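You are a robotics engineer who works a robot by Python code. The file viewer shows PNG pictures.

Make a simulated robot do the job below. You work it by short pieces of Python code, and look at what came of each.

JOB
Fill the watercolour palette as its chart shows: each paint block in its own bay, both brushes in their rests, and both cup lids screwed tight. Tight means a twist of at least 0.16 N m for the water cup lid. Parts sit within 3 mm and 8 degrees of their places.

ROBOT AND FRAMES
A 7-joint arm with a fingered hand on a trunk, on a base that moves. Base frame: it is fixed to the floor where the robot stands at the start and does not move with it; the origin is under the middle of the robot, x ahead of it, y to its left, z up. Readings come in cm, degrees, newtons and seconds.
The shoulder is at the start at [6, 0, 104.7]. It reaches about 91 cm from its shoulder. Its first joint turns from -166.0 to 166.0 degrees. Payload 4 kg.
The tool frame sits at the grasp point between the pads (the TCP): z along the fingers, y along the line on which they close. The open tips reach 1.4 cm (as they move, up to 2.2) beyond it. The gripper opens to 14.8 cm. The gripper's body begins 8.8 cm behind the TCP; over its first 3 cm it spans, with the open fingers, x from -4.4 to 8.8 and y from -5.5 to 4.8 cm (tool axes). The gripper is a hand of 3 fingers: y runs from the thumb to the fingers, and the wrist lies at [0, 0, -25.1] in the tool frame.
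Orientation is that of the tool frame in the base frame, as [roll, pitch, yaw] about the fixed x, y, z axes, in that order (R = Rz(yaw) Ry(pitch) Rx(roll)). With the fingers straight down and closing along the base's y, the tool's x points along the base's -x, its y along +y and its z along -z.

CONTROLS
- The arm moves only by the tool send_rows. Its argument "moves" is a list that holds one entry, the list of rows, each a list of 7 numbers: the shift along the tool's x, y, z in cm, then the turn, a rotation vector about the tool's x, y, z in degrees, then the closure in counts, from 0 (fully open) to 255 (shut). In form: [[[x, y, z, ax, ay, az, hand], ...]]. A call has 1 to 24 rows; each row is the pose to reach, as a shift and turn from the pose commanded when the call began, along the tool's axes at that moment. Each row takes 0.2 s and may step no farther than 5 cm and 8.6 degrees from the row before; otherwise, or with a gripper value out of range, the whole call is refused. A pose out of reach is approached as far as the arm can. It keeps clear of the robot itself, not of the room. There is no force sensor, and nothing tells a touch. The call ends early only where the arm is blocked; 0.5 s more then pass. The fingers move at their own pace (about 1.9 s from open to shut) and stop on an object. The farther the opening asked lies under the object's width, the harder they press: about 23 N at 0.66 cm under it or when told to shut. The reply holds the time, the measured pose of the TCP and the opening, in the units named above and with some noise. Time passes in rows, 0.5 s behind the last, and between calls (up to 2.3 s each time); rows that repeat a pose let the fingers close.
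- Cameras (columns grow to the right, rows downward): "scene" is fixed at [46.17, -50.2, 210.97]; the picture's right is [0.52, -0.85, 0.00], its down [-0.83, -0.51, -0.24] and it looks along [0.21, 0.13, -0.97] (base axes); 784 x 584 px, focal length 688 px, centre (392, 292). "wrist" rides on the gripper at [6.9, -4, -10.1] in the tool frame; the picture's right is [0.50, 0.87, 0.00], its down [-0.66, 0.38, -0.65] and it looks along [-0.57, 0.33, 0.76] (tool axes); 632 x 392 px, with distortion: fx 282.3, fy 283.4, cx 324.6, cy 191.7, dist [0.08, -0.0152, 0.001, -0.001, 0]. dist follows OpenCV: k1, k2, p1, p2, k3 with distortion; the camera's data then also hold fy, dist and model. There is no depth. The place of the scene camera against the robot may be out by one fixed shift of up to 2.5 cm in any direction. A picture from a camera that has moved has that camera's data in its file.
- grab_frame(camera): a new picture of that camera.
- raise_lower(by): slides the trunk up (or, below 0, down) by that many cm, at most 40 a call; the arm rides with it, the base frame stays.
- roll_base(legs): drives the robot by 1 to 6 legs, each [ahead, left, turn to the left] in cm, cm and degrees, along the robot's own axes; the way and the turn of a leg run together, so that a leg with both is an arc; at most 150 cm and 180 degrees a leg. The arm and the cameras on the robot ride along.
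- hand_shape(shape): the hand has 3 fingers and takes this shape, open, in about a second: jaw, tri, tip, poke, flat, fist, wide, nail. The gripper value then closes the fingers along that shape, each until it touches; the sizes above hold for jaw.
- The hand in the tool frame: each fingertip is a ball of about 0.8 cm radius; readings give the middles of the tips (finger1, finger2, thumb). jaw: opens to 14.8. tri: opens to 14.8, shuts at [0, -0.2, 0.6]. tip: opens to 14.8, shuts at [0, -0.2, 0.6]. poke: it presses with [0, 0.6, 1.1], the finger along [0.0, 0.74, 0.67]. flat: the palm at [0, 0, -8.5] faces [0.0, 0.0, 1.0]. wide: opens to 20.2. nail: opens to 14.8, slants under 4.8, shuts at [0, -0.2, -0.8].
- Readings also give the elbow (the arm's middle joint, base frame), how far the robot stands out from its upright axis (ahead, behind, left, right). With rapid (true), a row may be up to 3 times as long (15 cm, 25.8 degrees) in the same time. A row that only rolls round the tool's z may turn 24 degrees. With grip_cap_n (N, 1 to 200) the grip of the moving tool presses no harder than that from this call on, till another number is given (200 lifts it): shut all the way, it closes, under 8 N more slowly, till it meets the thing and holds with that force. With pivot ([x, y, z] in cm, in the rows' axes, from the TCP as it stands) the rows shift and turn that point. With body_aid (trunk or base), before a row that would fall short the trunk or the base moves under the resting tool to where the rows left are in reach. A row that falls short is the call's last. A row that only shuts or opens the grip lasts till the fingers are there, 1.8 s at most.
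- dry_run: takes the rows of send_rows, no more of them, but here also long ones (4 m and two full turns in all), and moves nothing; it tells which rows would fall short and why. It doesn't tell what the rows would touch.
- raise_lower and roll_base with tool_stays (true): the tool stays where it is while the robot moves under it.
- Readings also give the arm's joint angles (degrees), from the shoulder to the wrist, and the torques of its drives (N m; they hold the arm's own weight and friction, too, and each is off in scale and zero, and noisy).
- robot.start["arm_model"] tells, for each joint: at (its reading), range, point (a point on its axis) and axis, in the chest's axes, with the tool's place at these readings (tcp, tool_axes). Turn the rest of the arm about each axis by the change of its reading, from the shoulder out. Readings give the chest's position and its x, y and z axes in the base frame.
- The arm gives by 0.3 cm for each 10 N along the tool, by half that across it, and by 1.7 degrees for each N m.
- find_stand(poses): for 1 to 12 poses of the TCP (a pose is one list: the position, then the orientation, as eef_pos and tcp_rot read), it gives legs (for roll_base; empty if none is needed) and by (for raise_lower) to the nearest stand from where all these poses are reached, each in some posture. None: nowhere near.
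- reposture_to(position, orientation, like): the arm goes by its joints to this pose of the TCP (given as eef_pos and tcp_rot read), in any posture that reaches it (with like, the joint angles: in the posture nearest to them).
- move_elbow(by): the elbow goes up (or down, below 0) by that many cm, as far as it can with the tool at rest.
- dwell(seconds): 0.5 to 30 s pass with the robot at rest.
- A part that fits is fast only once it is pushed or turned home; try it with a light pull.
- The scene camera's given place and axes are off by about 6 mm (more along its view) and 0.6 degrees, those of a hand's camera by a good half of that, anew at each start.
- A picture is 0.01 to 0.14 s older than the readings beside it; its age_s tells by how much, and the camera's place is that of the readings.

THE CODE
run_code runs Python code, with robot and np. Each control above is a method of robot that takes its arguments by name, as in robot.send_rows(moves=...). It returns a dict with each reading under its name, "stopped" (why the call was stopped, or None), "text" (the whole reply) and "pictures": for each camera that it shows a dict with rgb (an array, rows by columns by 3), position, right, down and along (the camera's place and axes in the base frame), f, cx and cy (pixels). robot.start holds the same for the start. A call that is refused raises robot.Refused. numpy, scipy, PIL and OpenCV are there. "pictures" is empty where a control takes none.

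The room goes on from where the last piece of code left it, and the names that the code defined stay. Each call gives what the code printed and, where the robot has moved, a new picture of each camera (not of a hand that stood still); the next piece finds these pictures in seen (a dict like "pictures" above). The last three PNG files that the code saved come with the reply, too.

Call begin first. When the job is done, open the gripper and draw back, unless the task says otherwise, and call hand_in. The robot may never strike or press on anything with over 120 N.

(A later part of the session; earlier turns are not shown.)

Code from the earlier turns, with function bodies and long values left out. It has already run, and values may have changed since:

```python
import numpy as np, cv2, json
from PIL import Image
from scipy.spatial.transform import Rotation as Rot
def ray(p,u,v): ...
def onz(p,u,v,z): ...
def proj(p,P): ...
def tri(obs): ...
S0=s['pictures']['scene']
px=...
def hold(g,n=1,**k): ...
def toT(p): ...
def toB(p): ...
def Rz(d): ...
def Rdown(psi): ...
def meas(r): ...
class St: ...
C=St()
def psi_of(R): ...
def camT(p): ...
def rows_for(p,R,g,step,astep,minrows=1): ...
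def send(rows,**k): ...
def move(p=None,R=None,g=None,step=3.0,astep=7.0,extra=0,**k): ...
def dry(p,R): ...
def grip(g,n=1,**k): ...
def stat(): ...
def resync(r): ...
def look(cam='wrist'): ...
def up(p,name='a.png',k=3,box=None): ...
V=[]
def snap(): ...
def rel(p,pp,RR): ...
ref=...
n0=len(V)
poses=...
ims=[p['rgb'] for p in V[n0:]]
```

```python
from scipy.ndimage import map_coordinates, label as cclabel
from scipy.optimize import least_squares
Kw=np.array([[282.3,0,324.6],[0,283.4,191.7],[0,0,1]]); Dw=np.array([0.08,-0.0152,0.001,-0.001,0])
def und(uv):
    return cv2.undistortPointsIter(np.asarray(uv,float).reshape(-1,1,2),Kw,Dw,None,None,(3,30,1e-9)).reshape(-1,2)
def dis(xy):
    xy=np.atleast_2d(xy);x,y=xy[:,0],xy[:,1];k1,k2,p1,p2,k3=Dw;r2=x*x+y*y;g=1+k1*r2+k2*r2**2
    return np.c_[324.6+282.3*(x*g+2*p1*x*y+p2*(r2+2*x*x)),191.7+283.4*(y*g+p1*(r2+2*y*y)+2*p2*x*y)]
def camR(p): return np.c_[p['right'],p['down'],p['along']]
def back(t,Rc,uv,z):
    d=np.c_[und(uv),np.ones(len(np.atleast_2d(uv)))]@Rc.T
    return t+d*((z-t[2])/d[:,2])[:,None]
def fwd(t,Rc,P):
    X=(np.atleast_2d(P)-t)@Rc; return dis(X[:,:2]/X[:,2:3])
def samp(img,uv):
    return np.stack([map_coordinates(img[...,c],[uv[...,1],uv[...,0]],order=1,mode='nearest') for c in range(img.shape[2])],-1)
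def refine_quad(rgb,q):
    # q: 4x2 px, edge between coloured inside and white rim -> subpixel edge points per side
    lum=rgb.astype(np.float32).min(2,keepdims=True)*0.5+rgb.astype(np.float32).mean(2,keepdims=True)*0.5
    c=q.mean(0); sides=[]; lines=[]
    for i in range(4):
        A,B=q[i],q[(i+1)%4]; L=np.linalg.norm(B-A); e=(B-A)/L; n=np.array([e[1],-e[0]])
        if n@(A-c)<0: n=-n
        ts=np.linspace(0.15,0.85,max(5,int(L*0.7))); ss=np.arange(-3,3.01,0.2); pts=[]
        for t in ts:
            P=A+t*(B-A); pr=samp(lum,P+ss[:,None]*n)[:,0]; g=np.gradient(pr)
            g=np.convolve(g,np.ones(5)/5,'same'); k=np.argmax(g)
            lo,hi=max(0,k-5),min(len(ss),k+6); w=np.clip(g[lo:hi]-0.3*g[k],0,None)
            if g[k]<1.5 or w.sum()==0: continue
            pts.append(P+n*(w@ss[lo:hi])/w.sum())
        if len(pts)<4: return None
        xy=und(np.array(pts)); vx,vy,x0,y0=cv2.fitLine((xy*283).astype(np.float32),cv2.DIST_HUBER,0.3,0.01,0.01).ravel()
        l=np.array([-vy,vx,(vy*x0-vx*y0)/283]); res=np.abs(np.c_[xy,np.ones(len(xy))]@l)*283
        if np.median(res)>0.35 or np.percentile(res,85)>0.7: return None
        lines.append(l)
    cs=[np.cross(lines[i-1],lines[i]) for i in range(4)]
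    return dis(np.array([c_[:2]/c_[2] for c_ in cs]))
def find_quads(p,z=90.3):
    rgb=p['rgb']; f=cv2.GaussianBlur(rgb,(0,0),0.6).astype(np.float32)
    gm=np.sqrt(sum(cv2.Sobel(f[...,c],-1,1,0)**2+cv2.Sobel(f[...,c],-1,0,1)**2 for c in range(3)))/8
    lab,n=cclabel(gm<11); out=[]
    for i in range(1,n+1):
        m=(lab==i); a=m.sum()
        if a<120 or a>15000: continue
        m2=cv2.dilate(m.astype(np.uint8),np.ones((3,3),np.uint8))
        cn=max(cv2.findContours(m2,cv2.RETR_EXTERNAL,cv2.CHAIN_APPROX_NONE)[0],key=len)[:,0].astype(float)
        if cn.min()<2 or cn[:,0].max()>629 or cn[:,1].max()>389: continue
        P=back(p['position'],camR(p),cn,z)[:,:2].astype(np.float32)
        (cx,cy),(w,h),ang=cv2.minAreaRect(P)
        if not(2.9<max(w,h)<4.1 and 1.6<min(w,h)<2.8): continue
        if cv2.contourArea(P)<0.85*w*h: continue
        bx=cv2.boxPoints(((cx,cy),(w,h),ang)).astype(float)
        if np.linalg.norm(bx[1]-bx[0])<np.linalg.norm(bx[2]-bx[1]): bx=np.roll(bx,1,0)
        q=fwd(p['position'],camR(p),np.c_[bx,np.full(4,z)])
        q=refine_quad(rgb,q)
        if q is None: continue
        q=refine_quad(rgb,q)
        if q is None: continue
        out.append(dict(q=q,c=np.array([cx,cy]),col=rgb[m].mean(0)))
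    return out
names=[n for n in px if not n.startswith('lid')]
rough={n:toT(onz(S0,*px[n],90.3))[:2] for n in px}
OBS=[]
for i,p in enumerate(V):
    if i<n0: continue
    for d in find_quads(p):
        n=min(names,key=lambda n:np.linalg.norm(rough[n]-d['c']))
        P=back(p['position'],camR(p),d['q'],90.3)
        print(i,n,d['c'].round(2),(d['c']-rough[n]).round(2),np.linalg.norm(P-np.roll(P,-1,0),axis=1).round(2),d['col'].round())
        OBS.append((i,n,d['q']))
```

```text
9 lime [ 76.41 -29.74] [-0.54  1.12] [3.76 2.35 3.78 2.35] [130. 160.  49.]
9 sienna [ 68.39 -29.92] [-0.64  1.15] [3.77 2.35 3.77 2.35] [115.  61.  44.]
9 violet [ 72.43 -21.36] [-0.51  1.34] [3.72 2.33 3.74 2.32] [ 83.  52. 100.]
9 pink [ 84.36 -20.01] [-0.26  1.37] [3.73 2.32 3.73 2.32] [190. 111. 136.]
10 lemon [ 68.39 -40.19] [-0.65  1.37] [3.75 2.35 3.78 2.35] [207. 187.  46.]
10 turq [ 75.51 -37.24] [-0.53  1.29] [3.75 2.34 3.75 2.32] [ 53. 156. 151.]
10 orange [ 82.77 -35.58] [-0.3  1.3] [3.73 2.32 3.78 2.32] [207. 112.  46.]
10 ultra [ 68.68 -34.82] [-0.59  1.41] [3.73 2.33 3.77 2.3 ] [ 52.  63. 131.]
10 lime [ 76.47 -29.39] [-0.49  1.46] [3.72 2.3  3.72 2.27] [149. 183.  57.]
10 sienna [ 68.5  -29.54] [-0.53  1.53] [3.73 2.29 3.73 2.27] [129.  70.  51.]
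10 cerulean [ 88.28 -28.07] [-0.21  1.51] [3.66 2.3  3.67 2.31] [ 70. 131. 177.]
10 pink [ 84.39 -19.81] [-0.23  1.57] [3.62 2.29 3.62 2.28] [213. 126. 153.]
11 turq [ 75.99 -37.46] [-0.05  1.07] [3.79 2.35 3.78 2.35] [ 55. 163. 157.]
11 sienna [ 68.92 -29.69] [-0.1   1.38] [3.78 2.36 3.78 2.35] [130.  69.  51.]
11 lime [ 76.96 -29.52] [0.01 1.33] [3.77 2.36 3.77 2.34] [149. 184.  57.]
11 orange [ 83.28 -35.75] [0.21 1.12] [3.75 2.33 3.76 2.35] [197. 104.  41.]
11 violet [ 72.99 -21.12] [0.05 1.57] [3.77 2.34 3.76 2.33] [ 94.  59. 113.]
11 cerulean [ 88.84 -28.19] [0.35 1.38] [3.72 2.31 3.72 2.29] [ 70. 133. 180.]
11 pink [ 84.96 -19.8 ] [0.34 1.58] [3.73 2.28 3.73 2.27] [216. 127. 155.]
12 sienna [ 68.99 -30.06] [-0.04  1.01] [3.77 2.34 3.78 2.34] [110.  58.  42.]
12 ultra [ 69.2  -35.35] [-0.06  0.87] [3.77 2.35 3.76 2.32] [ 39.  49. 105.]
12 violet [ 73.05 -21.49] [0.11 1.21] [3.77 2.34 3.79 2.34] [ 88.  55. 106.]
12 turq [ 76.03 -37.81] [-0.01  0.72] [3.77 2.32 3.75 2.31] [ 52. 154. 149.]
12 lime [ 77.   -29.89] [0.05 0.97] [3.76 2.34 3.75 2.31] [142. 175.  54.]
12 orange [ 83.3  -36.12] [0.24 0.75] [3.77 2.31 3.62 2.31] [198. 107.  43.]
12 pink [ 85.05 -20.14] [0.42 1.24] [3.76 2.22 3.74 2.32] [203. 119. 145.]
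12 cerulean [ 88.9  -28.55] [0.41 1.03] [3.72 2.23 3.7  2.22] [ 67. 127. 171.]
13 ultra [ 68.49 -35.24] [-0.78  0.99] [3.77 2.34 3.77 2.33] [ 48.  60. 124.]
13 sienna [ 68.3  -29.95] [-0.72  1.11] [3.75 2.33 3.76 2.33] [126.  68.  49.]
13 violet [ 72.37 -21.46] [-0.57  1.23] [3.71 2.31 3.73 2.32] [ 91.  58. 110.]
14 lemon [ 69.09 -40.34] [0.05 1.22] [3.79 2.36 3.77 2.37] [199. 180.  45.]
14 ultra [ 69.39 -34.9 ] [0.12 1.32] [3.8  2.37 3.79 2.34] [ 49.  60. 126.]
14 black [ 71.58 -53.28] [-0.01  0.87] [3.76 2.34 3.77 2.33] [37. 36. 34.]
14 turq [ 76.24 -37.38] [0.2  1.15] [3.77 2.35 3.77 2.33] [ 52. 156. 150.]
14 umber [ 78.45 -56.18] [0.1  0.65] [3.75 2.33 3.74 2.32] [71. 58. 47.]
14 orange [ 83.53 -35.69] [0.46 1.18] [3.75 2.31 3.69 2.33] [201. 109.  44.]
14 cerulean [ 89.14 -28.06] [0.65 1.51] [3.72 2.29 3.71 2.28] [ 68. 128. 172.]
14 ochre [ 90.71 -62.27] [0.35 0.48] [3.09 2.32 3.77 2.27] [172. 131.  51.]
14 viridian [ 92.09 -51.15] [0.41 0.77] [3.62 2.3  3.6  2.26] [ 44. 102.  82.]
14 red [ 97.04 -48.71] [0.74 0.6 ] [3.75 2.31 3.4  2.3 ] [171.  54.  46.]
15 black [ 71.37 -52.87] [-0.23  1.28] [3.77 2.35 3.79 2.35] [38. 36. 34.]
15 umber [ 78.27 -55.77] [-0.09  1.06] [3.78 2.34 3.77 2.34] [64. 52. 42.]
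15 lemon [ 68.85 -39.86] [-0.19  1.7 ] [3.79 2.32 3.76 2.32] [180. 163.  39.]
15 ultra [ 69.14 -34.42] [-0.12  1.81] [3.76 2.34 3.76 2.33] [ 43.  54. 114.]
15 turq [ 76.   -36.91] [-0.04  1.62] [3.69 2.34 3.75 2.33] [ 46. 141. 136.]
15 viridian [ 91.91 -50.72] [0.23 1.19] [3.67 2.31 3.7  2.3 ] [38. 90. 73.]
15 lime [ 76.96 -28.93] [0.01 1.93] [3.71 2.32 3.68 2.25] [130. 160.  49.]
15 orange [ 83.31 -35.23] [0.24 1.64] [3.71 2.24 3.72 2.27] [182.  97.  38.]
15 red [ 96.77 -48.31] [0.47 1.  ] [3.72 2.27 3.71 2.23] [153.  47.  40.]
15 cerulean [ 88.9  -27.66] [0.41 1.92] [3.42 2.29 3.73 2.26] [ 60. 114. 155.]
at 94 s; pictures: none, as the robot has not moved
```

```python
def rect(x,y,ang,L,W,z):
    c,s_=np.cos(np.radians(ang)),np.sin(np.radians(ang))
    u=np.array([c,s_,0]);v=np.array([-s_,c,0]);o=np.array([x,y,z])
    return np.array([o+u*L/2+v*W/2,o-u*L/2+v*W/2,o-u*L/2-v*W/2,o+u*L/2-v*W/2])
def cam(p,he=None,dv=None):
    he=HE if he is None else he
    Rc=camR(p); U,_,Vt=np.linalg.svd(Rc); Rc=U@Vt
    t=p['position']+Rc@he[:3]; Rc=Rc@Rot.from_rotvec(he[3:6],degrees=True).as_matrix()
    if dv is not None: t=t+dv[:3]; Rc=Rot.from_rotvec(dv[3:],degrees=True).as_matrix()@Rc
    return t,Rc
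def match(q,m):
    best=None
    for o in(q,q[::-1]):
        for k in range(4):
            qq=np.roll(o,k,0); e=np.linalg.norm(qq-m,axis=1).sum()
            if best is None or e<best[0]: best=(e,qq)
    return best[1]
def quadpose(P):
    e=[P[(i+1)%4]-P[i] for i in range(4)]
    if np.linalg.norm(e[0])+np.linalg.norm(e[2])<np.linalg.norm(e[1])+np.linalg.norm(e[3]): e=e[1:]+e[:1]
    u=e[0]-e[2]; v=e[1]-e[3]; v=np.array([v[1],-v[0],0]); v*=np.sign(u@v)
    d=u*np.linalg.norm(u)+v*np.linalg.norm(v)
    return P.mean(0)[0],P.mean(0)[1],(np.degrees(np.arctan2(d[1],d[0]))+90)%180-90
def BA(OBS,sv=None,he0=np.zeros(6)):
    ns=sorted(set(o[1] for o in OBS)); vs=sorted(set(o[0] for o in OBS))
    init={}
    for i,n,q in OBS: init.setdefault(n,quadpose(back(*cam(V[i],he0),q,90.3)))
    O=[(i,n,match(q,fwd(*cam(V[i],he0),rect(*init[n],3.76,2.34,90.3)))) for i,n,q in OBS]
    x0=np.r_[he0,3.76,2.34,90.3,0,np.ravel([init[n] for n in ns]),np.zeros(6*len(vs) if sv else 0)]
    def f(x):
        out=[x[:3]/0.4*0.2,x[3:6]/0.5*0.2]; B=x[10:10+3*len(ns)].reshape(-1,3); D=x[10+3*len(ns):].reshape(-1,6)
        cs={i:cam(V[i],x[:6],D[k] if sv else None) for k,i in enumerate(vs)}
        for i,n,q in O:
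            m=fwd(*cs[i],rect(*B[ns.index(n)],x[6],x[7],x[8])); d=m-m.mean(0); d/=np.linalg.norm(d,axis=1)[:,None]
            out.append((m+x[9]*d-q).ravel())
        if sv: out.append((D/np.array([sv[0]]*3+[sv[1]]*3)).ravel()*0.2)
        return np.concatenate(out)
    R=least_squares(f,x0,loss='soft_l1',f_scale=0.3); x=R.x; res=f(x)[6:6+8*len(O)]
    cov=np.linalg.inv(R.jac.T@R.jac)*0.2**2
    print('he',x[:6].round(3),'LWz,bias',x[6:10].round(3),'med',np.median(abs(res)).round(3),'rms',res.std().round(3)); print(' sd',np.sqrt(np.diag(cov))[:10].round(3))
    if sv: print(x[10+3*len(ns):].reshape(-1,6).round(3))
    return x,dict(zip(ns,x[10:10+3*len(ns)].reshape(-1,3)))
x,BP=BA(OBS)
x2,_=BA(OBS,(0.05,0.1))
HE=x[:6]
for n in BP: print(n,BP[n].round(2))
```

```text
he [-0.074 -0.638  0.321 -0.168  0.029 -0.636] LWz,bias [ 3.724  2.309 90.168 -0.415] med 0.275 rms 0.821
 sd [0.013 0.3   0.346 0.034 0.028 0.021 0.011 0.008 0.458 0.075]
he [-0.128 -0.222 -0.157 -0.18   0.188 -0.482] LWz,bias [ 3.732  2.315 90.79  -0.454] med 0.076 rms 0.348
 sd [0.04  0.282 0.325 0.055 0.122 0.133 0.013 0.008 0.431 0.059]
[[ 0.033  0.105 -0.04   0.037  0.003 -0.078]
 [ 0.057 -0.043  0.053  0.06  -0.033  0.029]
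 [-0.168 -0.01  -0.01   0.008  0.032 -0.008]
 [ 0.048  0.001  0.005  0.029  0.001 -0.007]
 [-0.016 -0.019  0.055  0.034  0.028  0.082]
 [-0.017 -0.02  -0.004  0.006  0.09  -0.003]
 [-0.015  0.024 -0.053 -0.049 -0.     0.005]]
black [ 71.27 -53.25 -24.88]
cerulean [ 88.05 -28.54  66.84]
lemon [ 68.68 -40.65 -14.42]
lime [ 76.48 -30.01  26.4 ]
ochre [ 90.21 -61.96 -84.13]
orange [ 82.72 -35.98 -12.25]
pink [ 84.22 -20.43 -85.41]
red [ 96.19 -48.52 -83.31]
sienna [ 68.69 -30.22  18.18]
turq [ 75.61 -37.7   42.16]
ultra [ 68.92 -35.36  88.94]
umber [ 78.05 -56.03 -68.85]
violet [ 72.61 -21.81  74.72]
viridian [ 91.42 -50.96   8.65]
at 94 s; pictures: none, as the robot has not moved
```

```python
move([70,-32,103],-135)
print(C.r['elbow'],C.r['joint angles'])
r=robot.move_elbow(by=15); C.r=r; print(r['text'])
stat()
def tilt(psi,ax,deg):
    R=Rdown(psi); a=Rz(psi)@np.array(ax,float)
    return Rot.from_rotvec(a*deg,degrees=True).as_matrix()@R
n1=len(V)
poses=[([70,-32,101],tilt(-135,[0,1,0],-22)),([70,-33,100],tilt(-135,[0,1,0],18)),([72,-32,101],tilt(-135,[1,0,0],20)),([72,-32,101],tilt(-135,[1,0,0],-20)),([70,-32,101],tilt(-200,[0,1,0],-22)),([70,-30,98],Rdown(-250)),([70,-32,101],tilt(-270,[0,1,0],-15)),([72,-32,98],Rdown(-310))]
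for pp,ps in poses:
    t=dry(pp,ps)
    if not t.startswith('every'): print(pp,t); continue
    move(pp,ps); p=snap(); print(C.r['joint angles'])
ims=[p['rgb'] for p in V[n1:]]
while len(ims)<9: ims.append(ims[0]*0)
Image.fromarray(np.vstack([np.hstack(ims[i:i+3]) for i in(0,3,6)])).save('a.png')
```

```text
[24.82, -44.37, 129.27] [66.4, 41.3, 74.6, 86.2, -40.0, 82.8, -95.8]
clock: 97.3
eef_pos: [56.86, -51.33, 103.05]
tcp_rot: [179.7, 0.0, 177.5]
opening: 14.63
shape: jaw
fingertips: [[7.2, 4.11, 0.6], [-7.15, 4.16, 0.53], [0.01, -8.24, 0.54]]
joint angles: [50.6, 26.9, 42.3, 85.8, -18.3, 74.5, -111.7]
joint torques: [0.58, -9.05, 4.11, -5.91, -0.1, -0.01, 0.02]
elbow: [28.17, -37.01, 133.5]
out of reach, approached as far as the arm can: row 1
trunk travel left (down, up): [-48.2, 10.8]
robot x, y, heading: [13.76, -19.69, -17.7]
stands out: [57.8, 32.3, 32.5, 30.6]
chest position: [13.51, -19.92, 104.61]
chest axes: [[0.952, -0.3062, 0.0], [0.3062, 0.952, 0.0002], [0.0, -0.0002, 1.0]]
t 97.3 cmd [ 70. -32. 103.] -135.0 meas [ 69.66 -31.86 103.05] -135.0 zaxis [-0.001  0.005 -1.   ] open 14.63 q [50.6, 26.9, 42.3, 85.8, -18.3, 74.5, -111.7]
[33.0, 35.7, 34.8, 77.4, -35.1, 89.6, -100.6]
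[66.8, 27.4, 48.7, 96.1, -4.1, 58.0, -125.9]
[46.7, 18.0, 38.6, 102.9, -29.5, 49.5, -99.7]
[41.9, 47.0, 38.9, 58.8, -16.1, 98.5, -114.3]
[31.4, 43.2, 21.6, 60.6, -12.2, 100.6, -52.9]
[27.6, 23.9, 12.4, 93.0, -5.5, 63.7, -4.1]
[34.7, 28.6, 10.7, 81.2, 8.6, 77.4, 2.4]
[20.7, 28.1, 1.7, 85.7, -0.9, 66.5, 51.0]
at 111 s; pictures: scene, wrist, a.png
```

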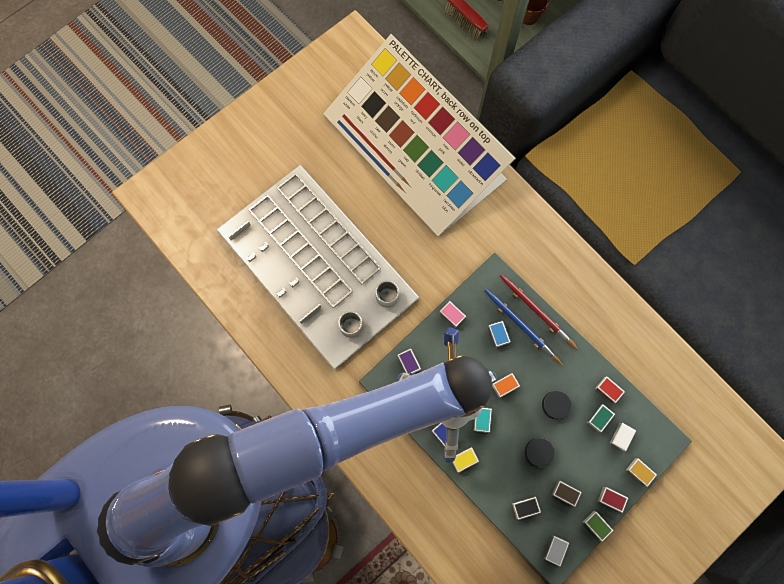

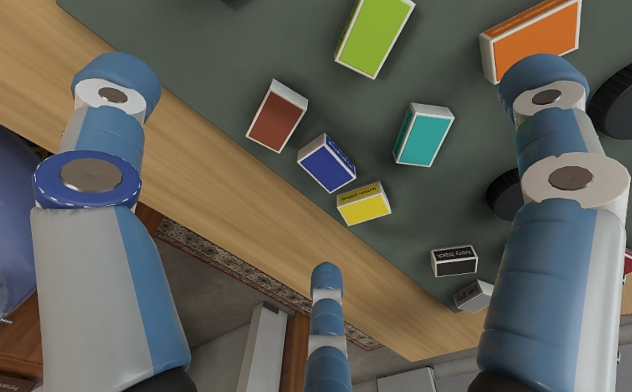

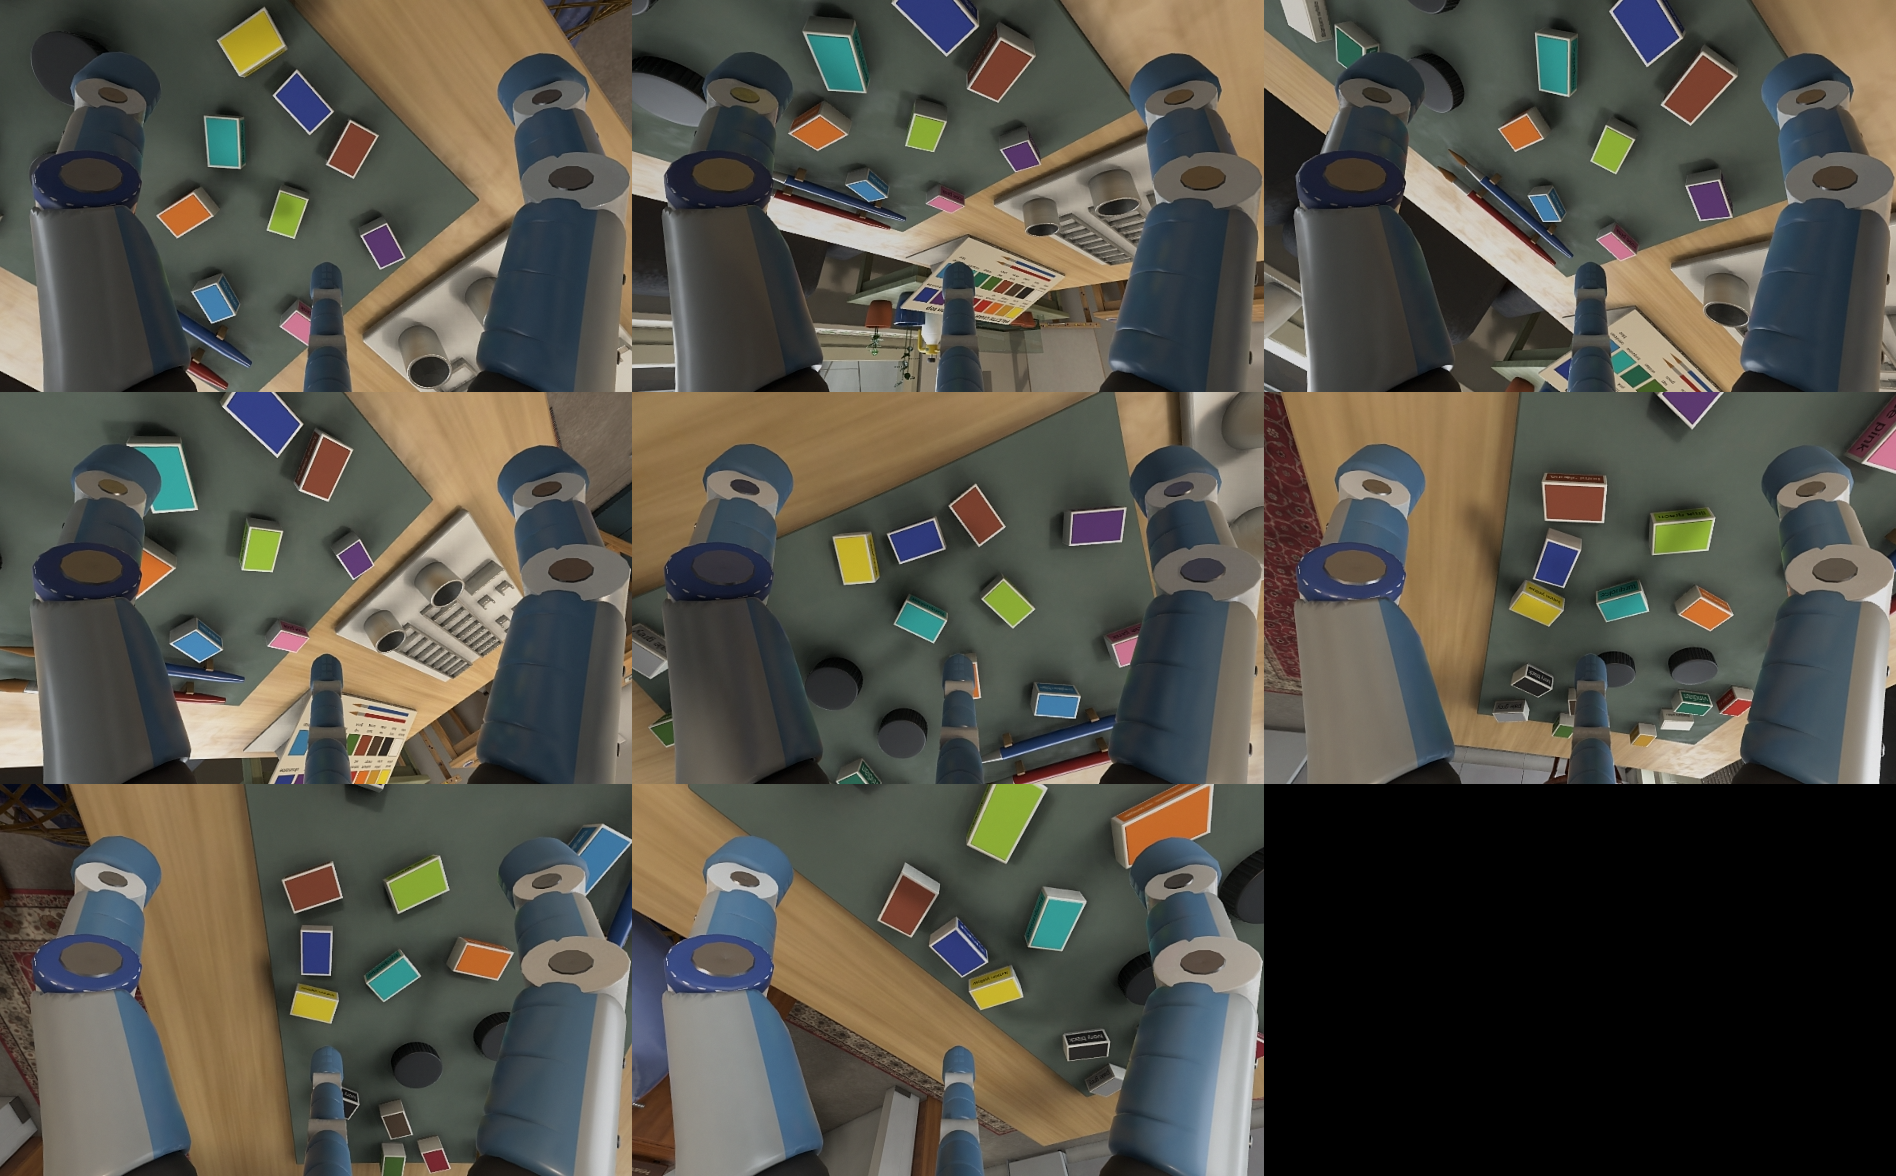

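```python
OBS=[]
for i,p in enumerate(V):
    if i<n0: continue
    for d in find_quads(p):
        n=min(names,key=lambda n:np.linalg.norm(rough[n]+[0,1.2]-d['c']))
        P=back(p['position'],camR(p),d['q'],90.3); l=np.linalg.norm(P-np.roll(P,-1,0),axis=1)
        if abs(l[0]-l[2])>0.05 or abs(l[1]-l[3])>0.05 or np.linalg.norm(P.mean(0)-p['position'])>31: continue
        OBS.append((i,n,d['q']))
print(len(OBS))
x,BP=BA(OBS,(0.07,0.07))
HE=x[:6]; XB=x
for n in BP: print(n,BP[n].round(2))
for p in V:
    t1,R1=rel(p,p['cp'],p['cR']); t2,R2=rel(p,p['mp'],p['mR'])
    p['t2']=t2;p['R2']=R2
print(np.mean([p['t2'] for p in V],0),np.std([p['t2'] for p in V],0))
Rm=Rot.from_matrix(np.array([p['R2'] for p in V])); print(Rm.mean().as_matrix(), (Rm*Rm.mean().inv()).as_rotvec(degrees=True).std(0))
```

```text
74
he [-0.136 -0.31  -0.069 -0.236  0.024 -0.388] LWz,bias [ 3.724  2.311 90.655 -0.315] med 0.054 rms 0.094
 sd [0.032 0.071 0.1   0.04  0.078 0.093 0.015 0.009 0.114 0.063]
[[ 0.041  0.111 -0.023  0.014  0.009 -0.041]
 [ 0.039 -0.047  0.067  0.018 -0.001  0.03 ]
 [-0.166  0.021  0.002  0.012  0.048  0.005]
 [ 0.071  0.062  0.025  0.062  0.004  0.024]
 [ 0.004 -0.047  0.078  0.012  0.005  0.091]
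 [-0.043  0.032 -0.007  0.011  0.036 -0.002]
 [-0.063  0.006 -0.029  0.001  0.03  -0.004]
 [ 0.013 -0.091 -0.016 -0.017 -0.002  0.046]
 [-0.019 -0.161  0.015  0.032  0.036 -0.052]
 [ 0.028 -0.085  0.004 -0.02  -0.014 -0.052]
 [ 0.11   0.111  0.051  0.039 -0.054 -0.007]
 [ 0.035  0.067 -0.032  0.02   0.003  0.001]
 [ 0.011  0.007 -0.037 -0.017  0.01  -0.03 ]
 [-0.043 -0.022  0.002 -0.025  0.079  0.023]
 [-0.066  0.004 -0.104  0.033  0.018 -0.007]]
black [ 71.22 -53.25 -25.08]
cerulean [ 88.16 -28.54  66.66]
lemon [ 68.68 -40.62 -14.74]
lime [ 76.54 -29.94  26.27]
orange [ 82.76 -35.99 -12.48]
pink [ 84.32 -20.37 -85.56]
sienna [ 68.71 -30.15  17.89]
turq [ 75.63 -37.69  41.86]
ultra [ 68.94 -35.32  88.82]
umber [ 77.98 -56.05 -69.06]
violet [ 72.62 -21.75  74.58]
[  6.88735718  -3.96386311 -10.1122269 ] [0.08614052 0.09193167 0.07167681]
[[ 4.99379885e-01 -6.55962216e-01 -5.65979947e-01]
 [ 8.66382997e-01  3.77730449e-01  3.26649981e-01]
 [-4.82185554e-04 -6.53477833e-01  7.56945499e-01]] [0.07182543 0.07282948 0.08846122]
at 111 s; pictures: none, as the robot has not moved
```

```python
from PIL import ImageDraw
ZT=90.655
RCN=np.array([[0.5,-0.6545,-0.5671],[0.866025,0.3779,0.3274],[0,-0.6548,0.7558]]); RCN=Rot.from_matrix(Rm.mean().as_matrix()).as_matrix()
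TCN=np.array([6.9,-3.98,-10.1])
TC=TCN+RCN@HE[:3]; RC=RCN@Rot.from_rotvec(HE[3:],degrees=True).as_matrix()   # camera in tool frame
print(TC)
def overlay(rgb,segs,box,k=8,pts=()):
    x0,y0,x1,y1=[int(v) for v in box]
    M=np.array([[k,0,-x0*k+(k-1)/2],[0,k,-y0*k+(k-1)/2]],float)
    im=Image.fromarray(cv2.warpAffine(rgb,M,((x1-x0)*k,(y1-y0)*k),flags=cv2.INTER_CUBIC)); d=ImageDraw.Draw(im)
    T=lambda uv:[tuple(M@np.r_[q,1]) for q in uv]
    for uv,col in segs: d.line(T(uv),fill=col,width=1)
    for uv,col in pts:
        for a,b in T(np.atleast_2d(uv)): d.ellipse((a-2,b-2,a+2,b+2),fill=col)
    return im
def poly(c,P,closed=True,n=6):
    P=np.asarray(P,float)
    if closed: P=np.vstack([P,P[:1]])
    Q=np.vstack([P[i]+(P[i+1]-P[i])*np.linspace(0,1,n)[:,None] for i in range(len(P)-1)])
    return fwd(*c,Q)
def fitblock(c,q,z=ZT):
    x0=quadpose(back(*c,q,z)); qq=match(q,fwd(*c,rect(*x0,3.724,2.311,z)))
    def f(x):
        m=fwd(*c,rect(*x,3.724,2.311,z)); d=m-m.mean(0); d/=np.linalg.norm(d,axis=1)[:,None]
        return (m-0.315*d-qq).ravel()
    R=least_squares(f,x0); return R.x,R.fun.std()
ims=[]
for i,n,q in OBS:
    if (i,n) in [(len(V)-1,'sienna'),(len(V)-1,'turq'),(len(V)-3,'lime'),(len(V)-3,'orange')]:
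        c=cam(V[i]); b,e=fitblock(c,q); m=q.mean(0)
        segs=[(poly(c,rect(*b,4.0,2.6,ZT)),'red')]+[(poly(c,rect(*b,4.0,2.6,ZT-h)),col) for h,col in[(1.6,'cyan'),(2.0,'yellow')]]
        ims.append(np.array(overlay(V[i]['rgb'],segs,(m[0]-45,m[1]-42,m[0]+45,m[1]+33),10))[:740,:890])
print(len(ims))
while len(ims)<4: ims.append(ims[0])
Image.fromarray(np.vstack([np.hstack(ims[:2]),np.hstack(ims[2:4])])).save('a.png')
```

```text
[ 7.07517666 -4.23749408 -9.94953593]
4
at 111 s; pictures: a.png
```

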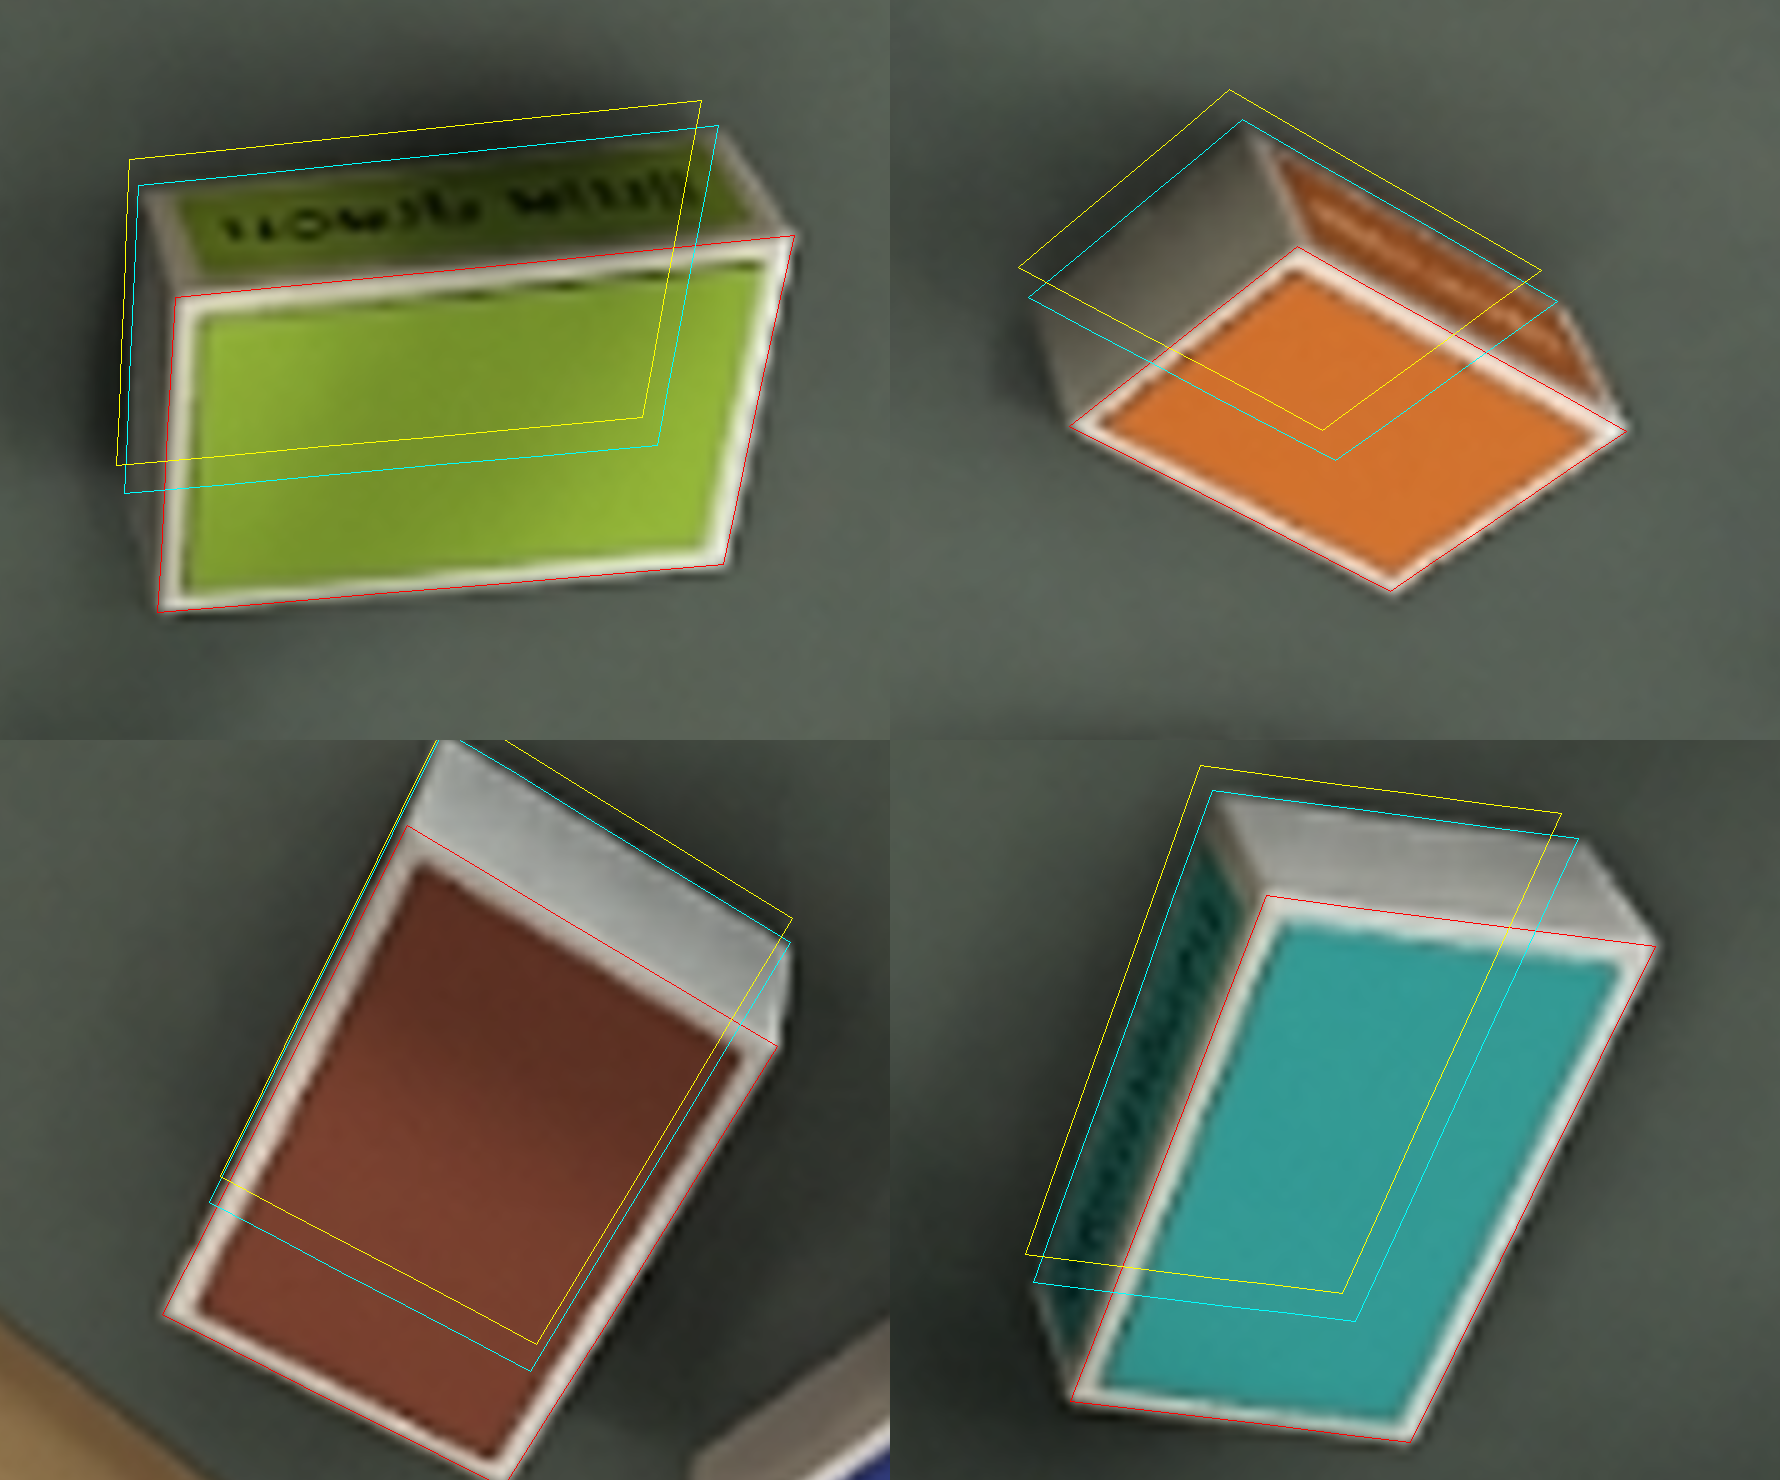

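```python
def ortho(rgb,c,z,a0,a1,b0,b1,k=40,grid=1):
    # picture: right = -b, up = +a
    bs=np.arange(b1,b0,-1/k); As=np.arange(a1,a0,-1/k); Bg,Ag=np.meshgrid(bs,As)
    P=np.c_[Ag.ravel(),Bg.ravel(),np.full(Ag.size,z)]
    X=(P-c[0])@c[1]; xy=X[:,:2]/np.maximum(X[:,2:3],1e-3); uv=dis(xy); uv[(xy**2).sum(1)>2.2]=-10
    uv=uv.reshape(*Ag.shape,2).astype(np.float32)
    im=cv2.remap(rgb,uv[...,0],uv[...,1],cv2.INTER_CUBIC)
    if not grid: return im
    im=Image.fromarray(im); d=ImageDraw.Draw(im)
    for a in np.arange(np.ceil(a0),a1,grid):
        d.text((2,(a1-a)*k-5),'%g'%a,fill='red')
        for b in np.arange(np.ceil(b0),b1,grid):
            x,y=(b1-b)*k,(a1-a)*k; d.line([(x-3,y),(x+3,y)],fill='red'); d.line([(x,y-3),(x,y+3)],fill='red')
    for b in np.arange(np.ceil(b0),b1,grid): d.text(((b1-b)*k-5,2),'%g'%b,fill='red')
    return np.array(im)
o=[ortho(V[i]['rgb'],cam(V[i]),90.5,61,84,-15,22,25) for i in(2,5,6,8)]
Image.fromarray(np.vstack([np.hstack(o[:2]),np.hstack(o[2:])])).save('a.png')
```

```text
at 111 s; pictures: a.png
```

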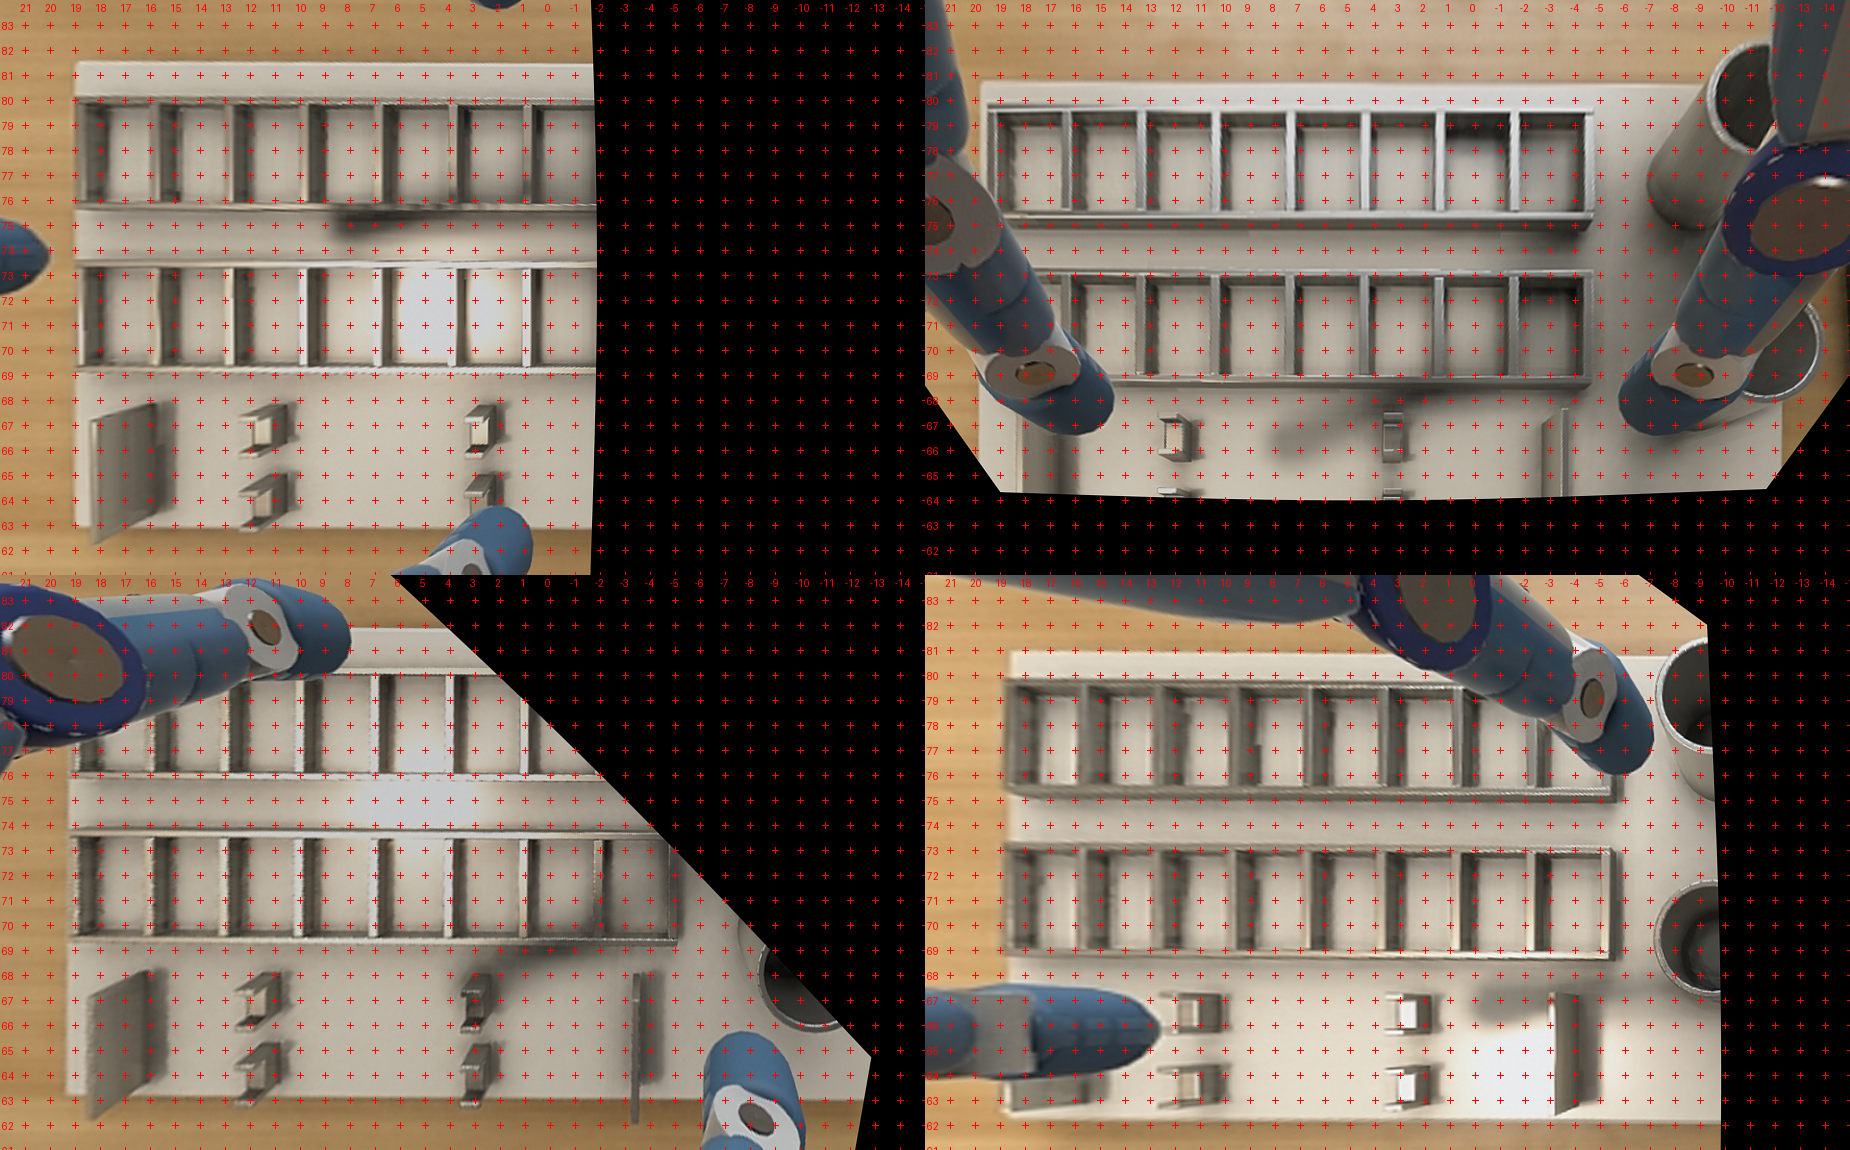

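```python
move([70,-15,104],-200)
n2=len(V)
for pp,ps in [([74,6,96],-180),([75,10,95],-135),([75,8,94.5],-90),([75,2,97],-90),([73,6,95.5],-270),([73,0,98],-270),([75,-2,98],-180)]:
    t=dry(pp,ps)
    if not t.startswith('every'): print(pp,t); continue
    move([pp[0],pp[1],max(pp[2],C.p[2],98)],ps); move(pp,ps); p=snap(); print(C.r['joint angles'])
up(V[n2],'a.png',4,(130,0,530,300)); up(V[n2+2],'b.png',4,(130,0,530,300)); up(V[n2+4],'c.png',4,(130,0,530,300))
```

```text
[-4.3, 37.8, 30.5, 78.5, -19.6, 69.0, -23.7]
[-5.2, 44.6, 38.2, 71.7, -27.1, 72.3, -62.1]
[2.3, 46.8, 48.0, 74.7, -34.5, 73.0, -104.0]
[10.8, 41.7, 49.5, 79.0, -31.8, 73.7, -109.9]
[-15.2, 34.0, 13.5, 81.6, -8.1, 65.6, 59.3]
[-8.5, 28.5, 12.8, 85.4, -6.5, 66.9, 51.8]
[4.5, 33.6, 29.3, 81.4, -16.9, 69.4, -33.6]
at 136 s; pictures: scene, wrist, a.png, b.png, c.png
```

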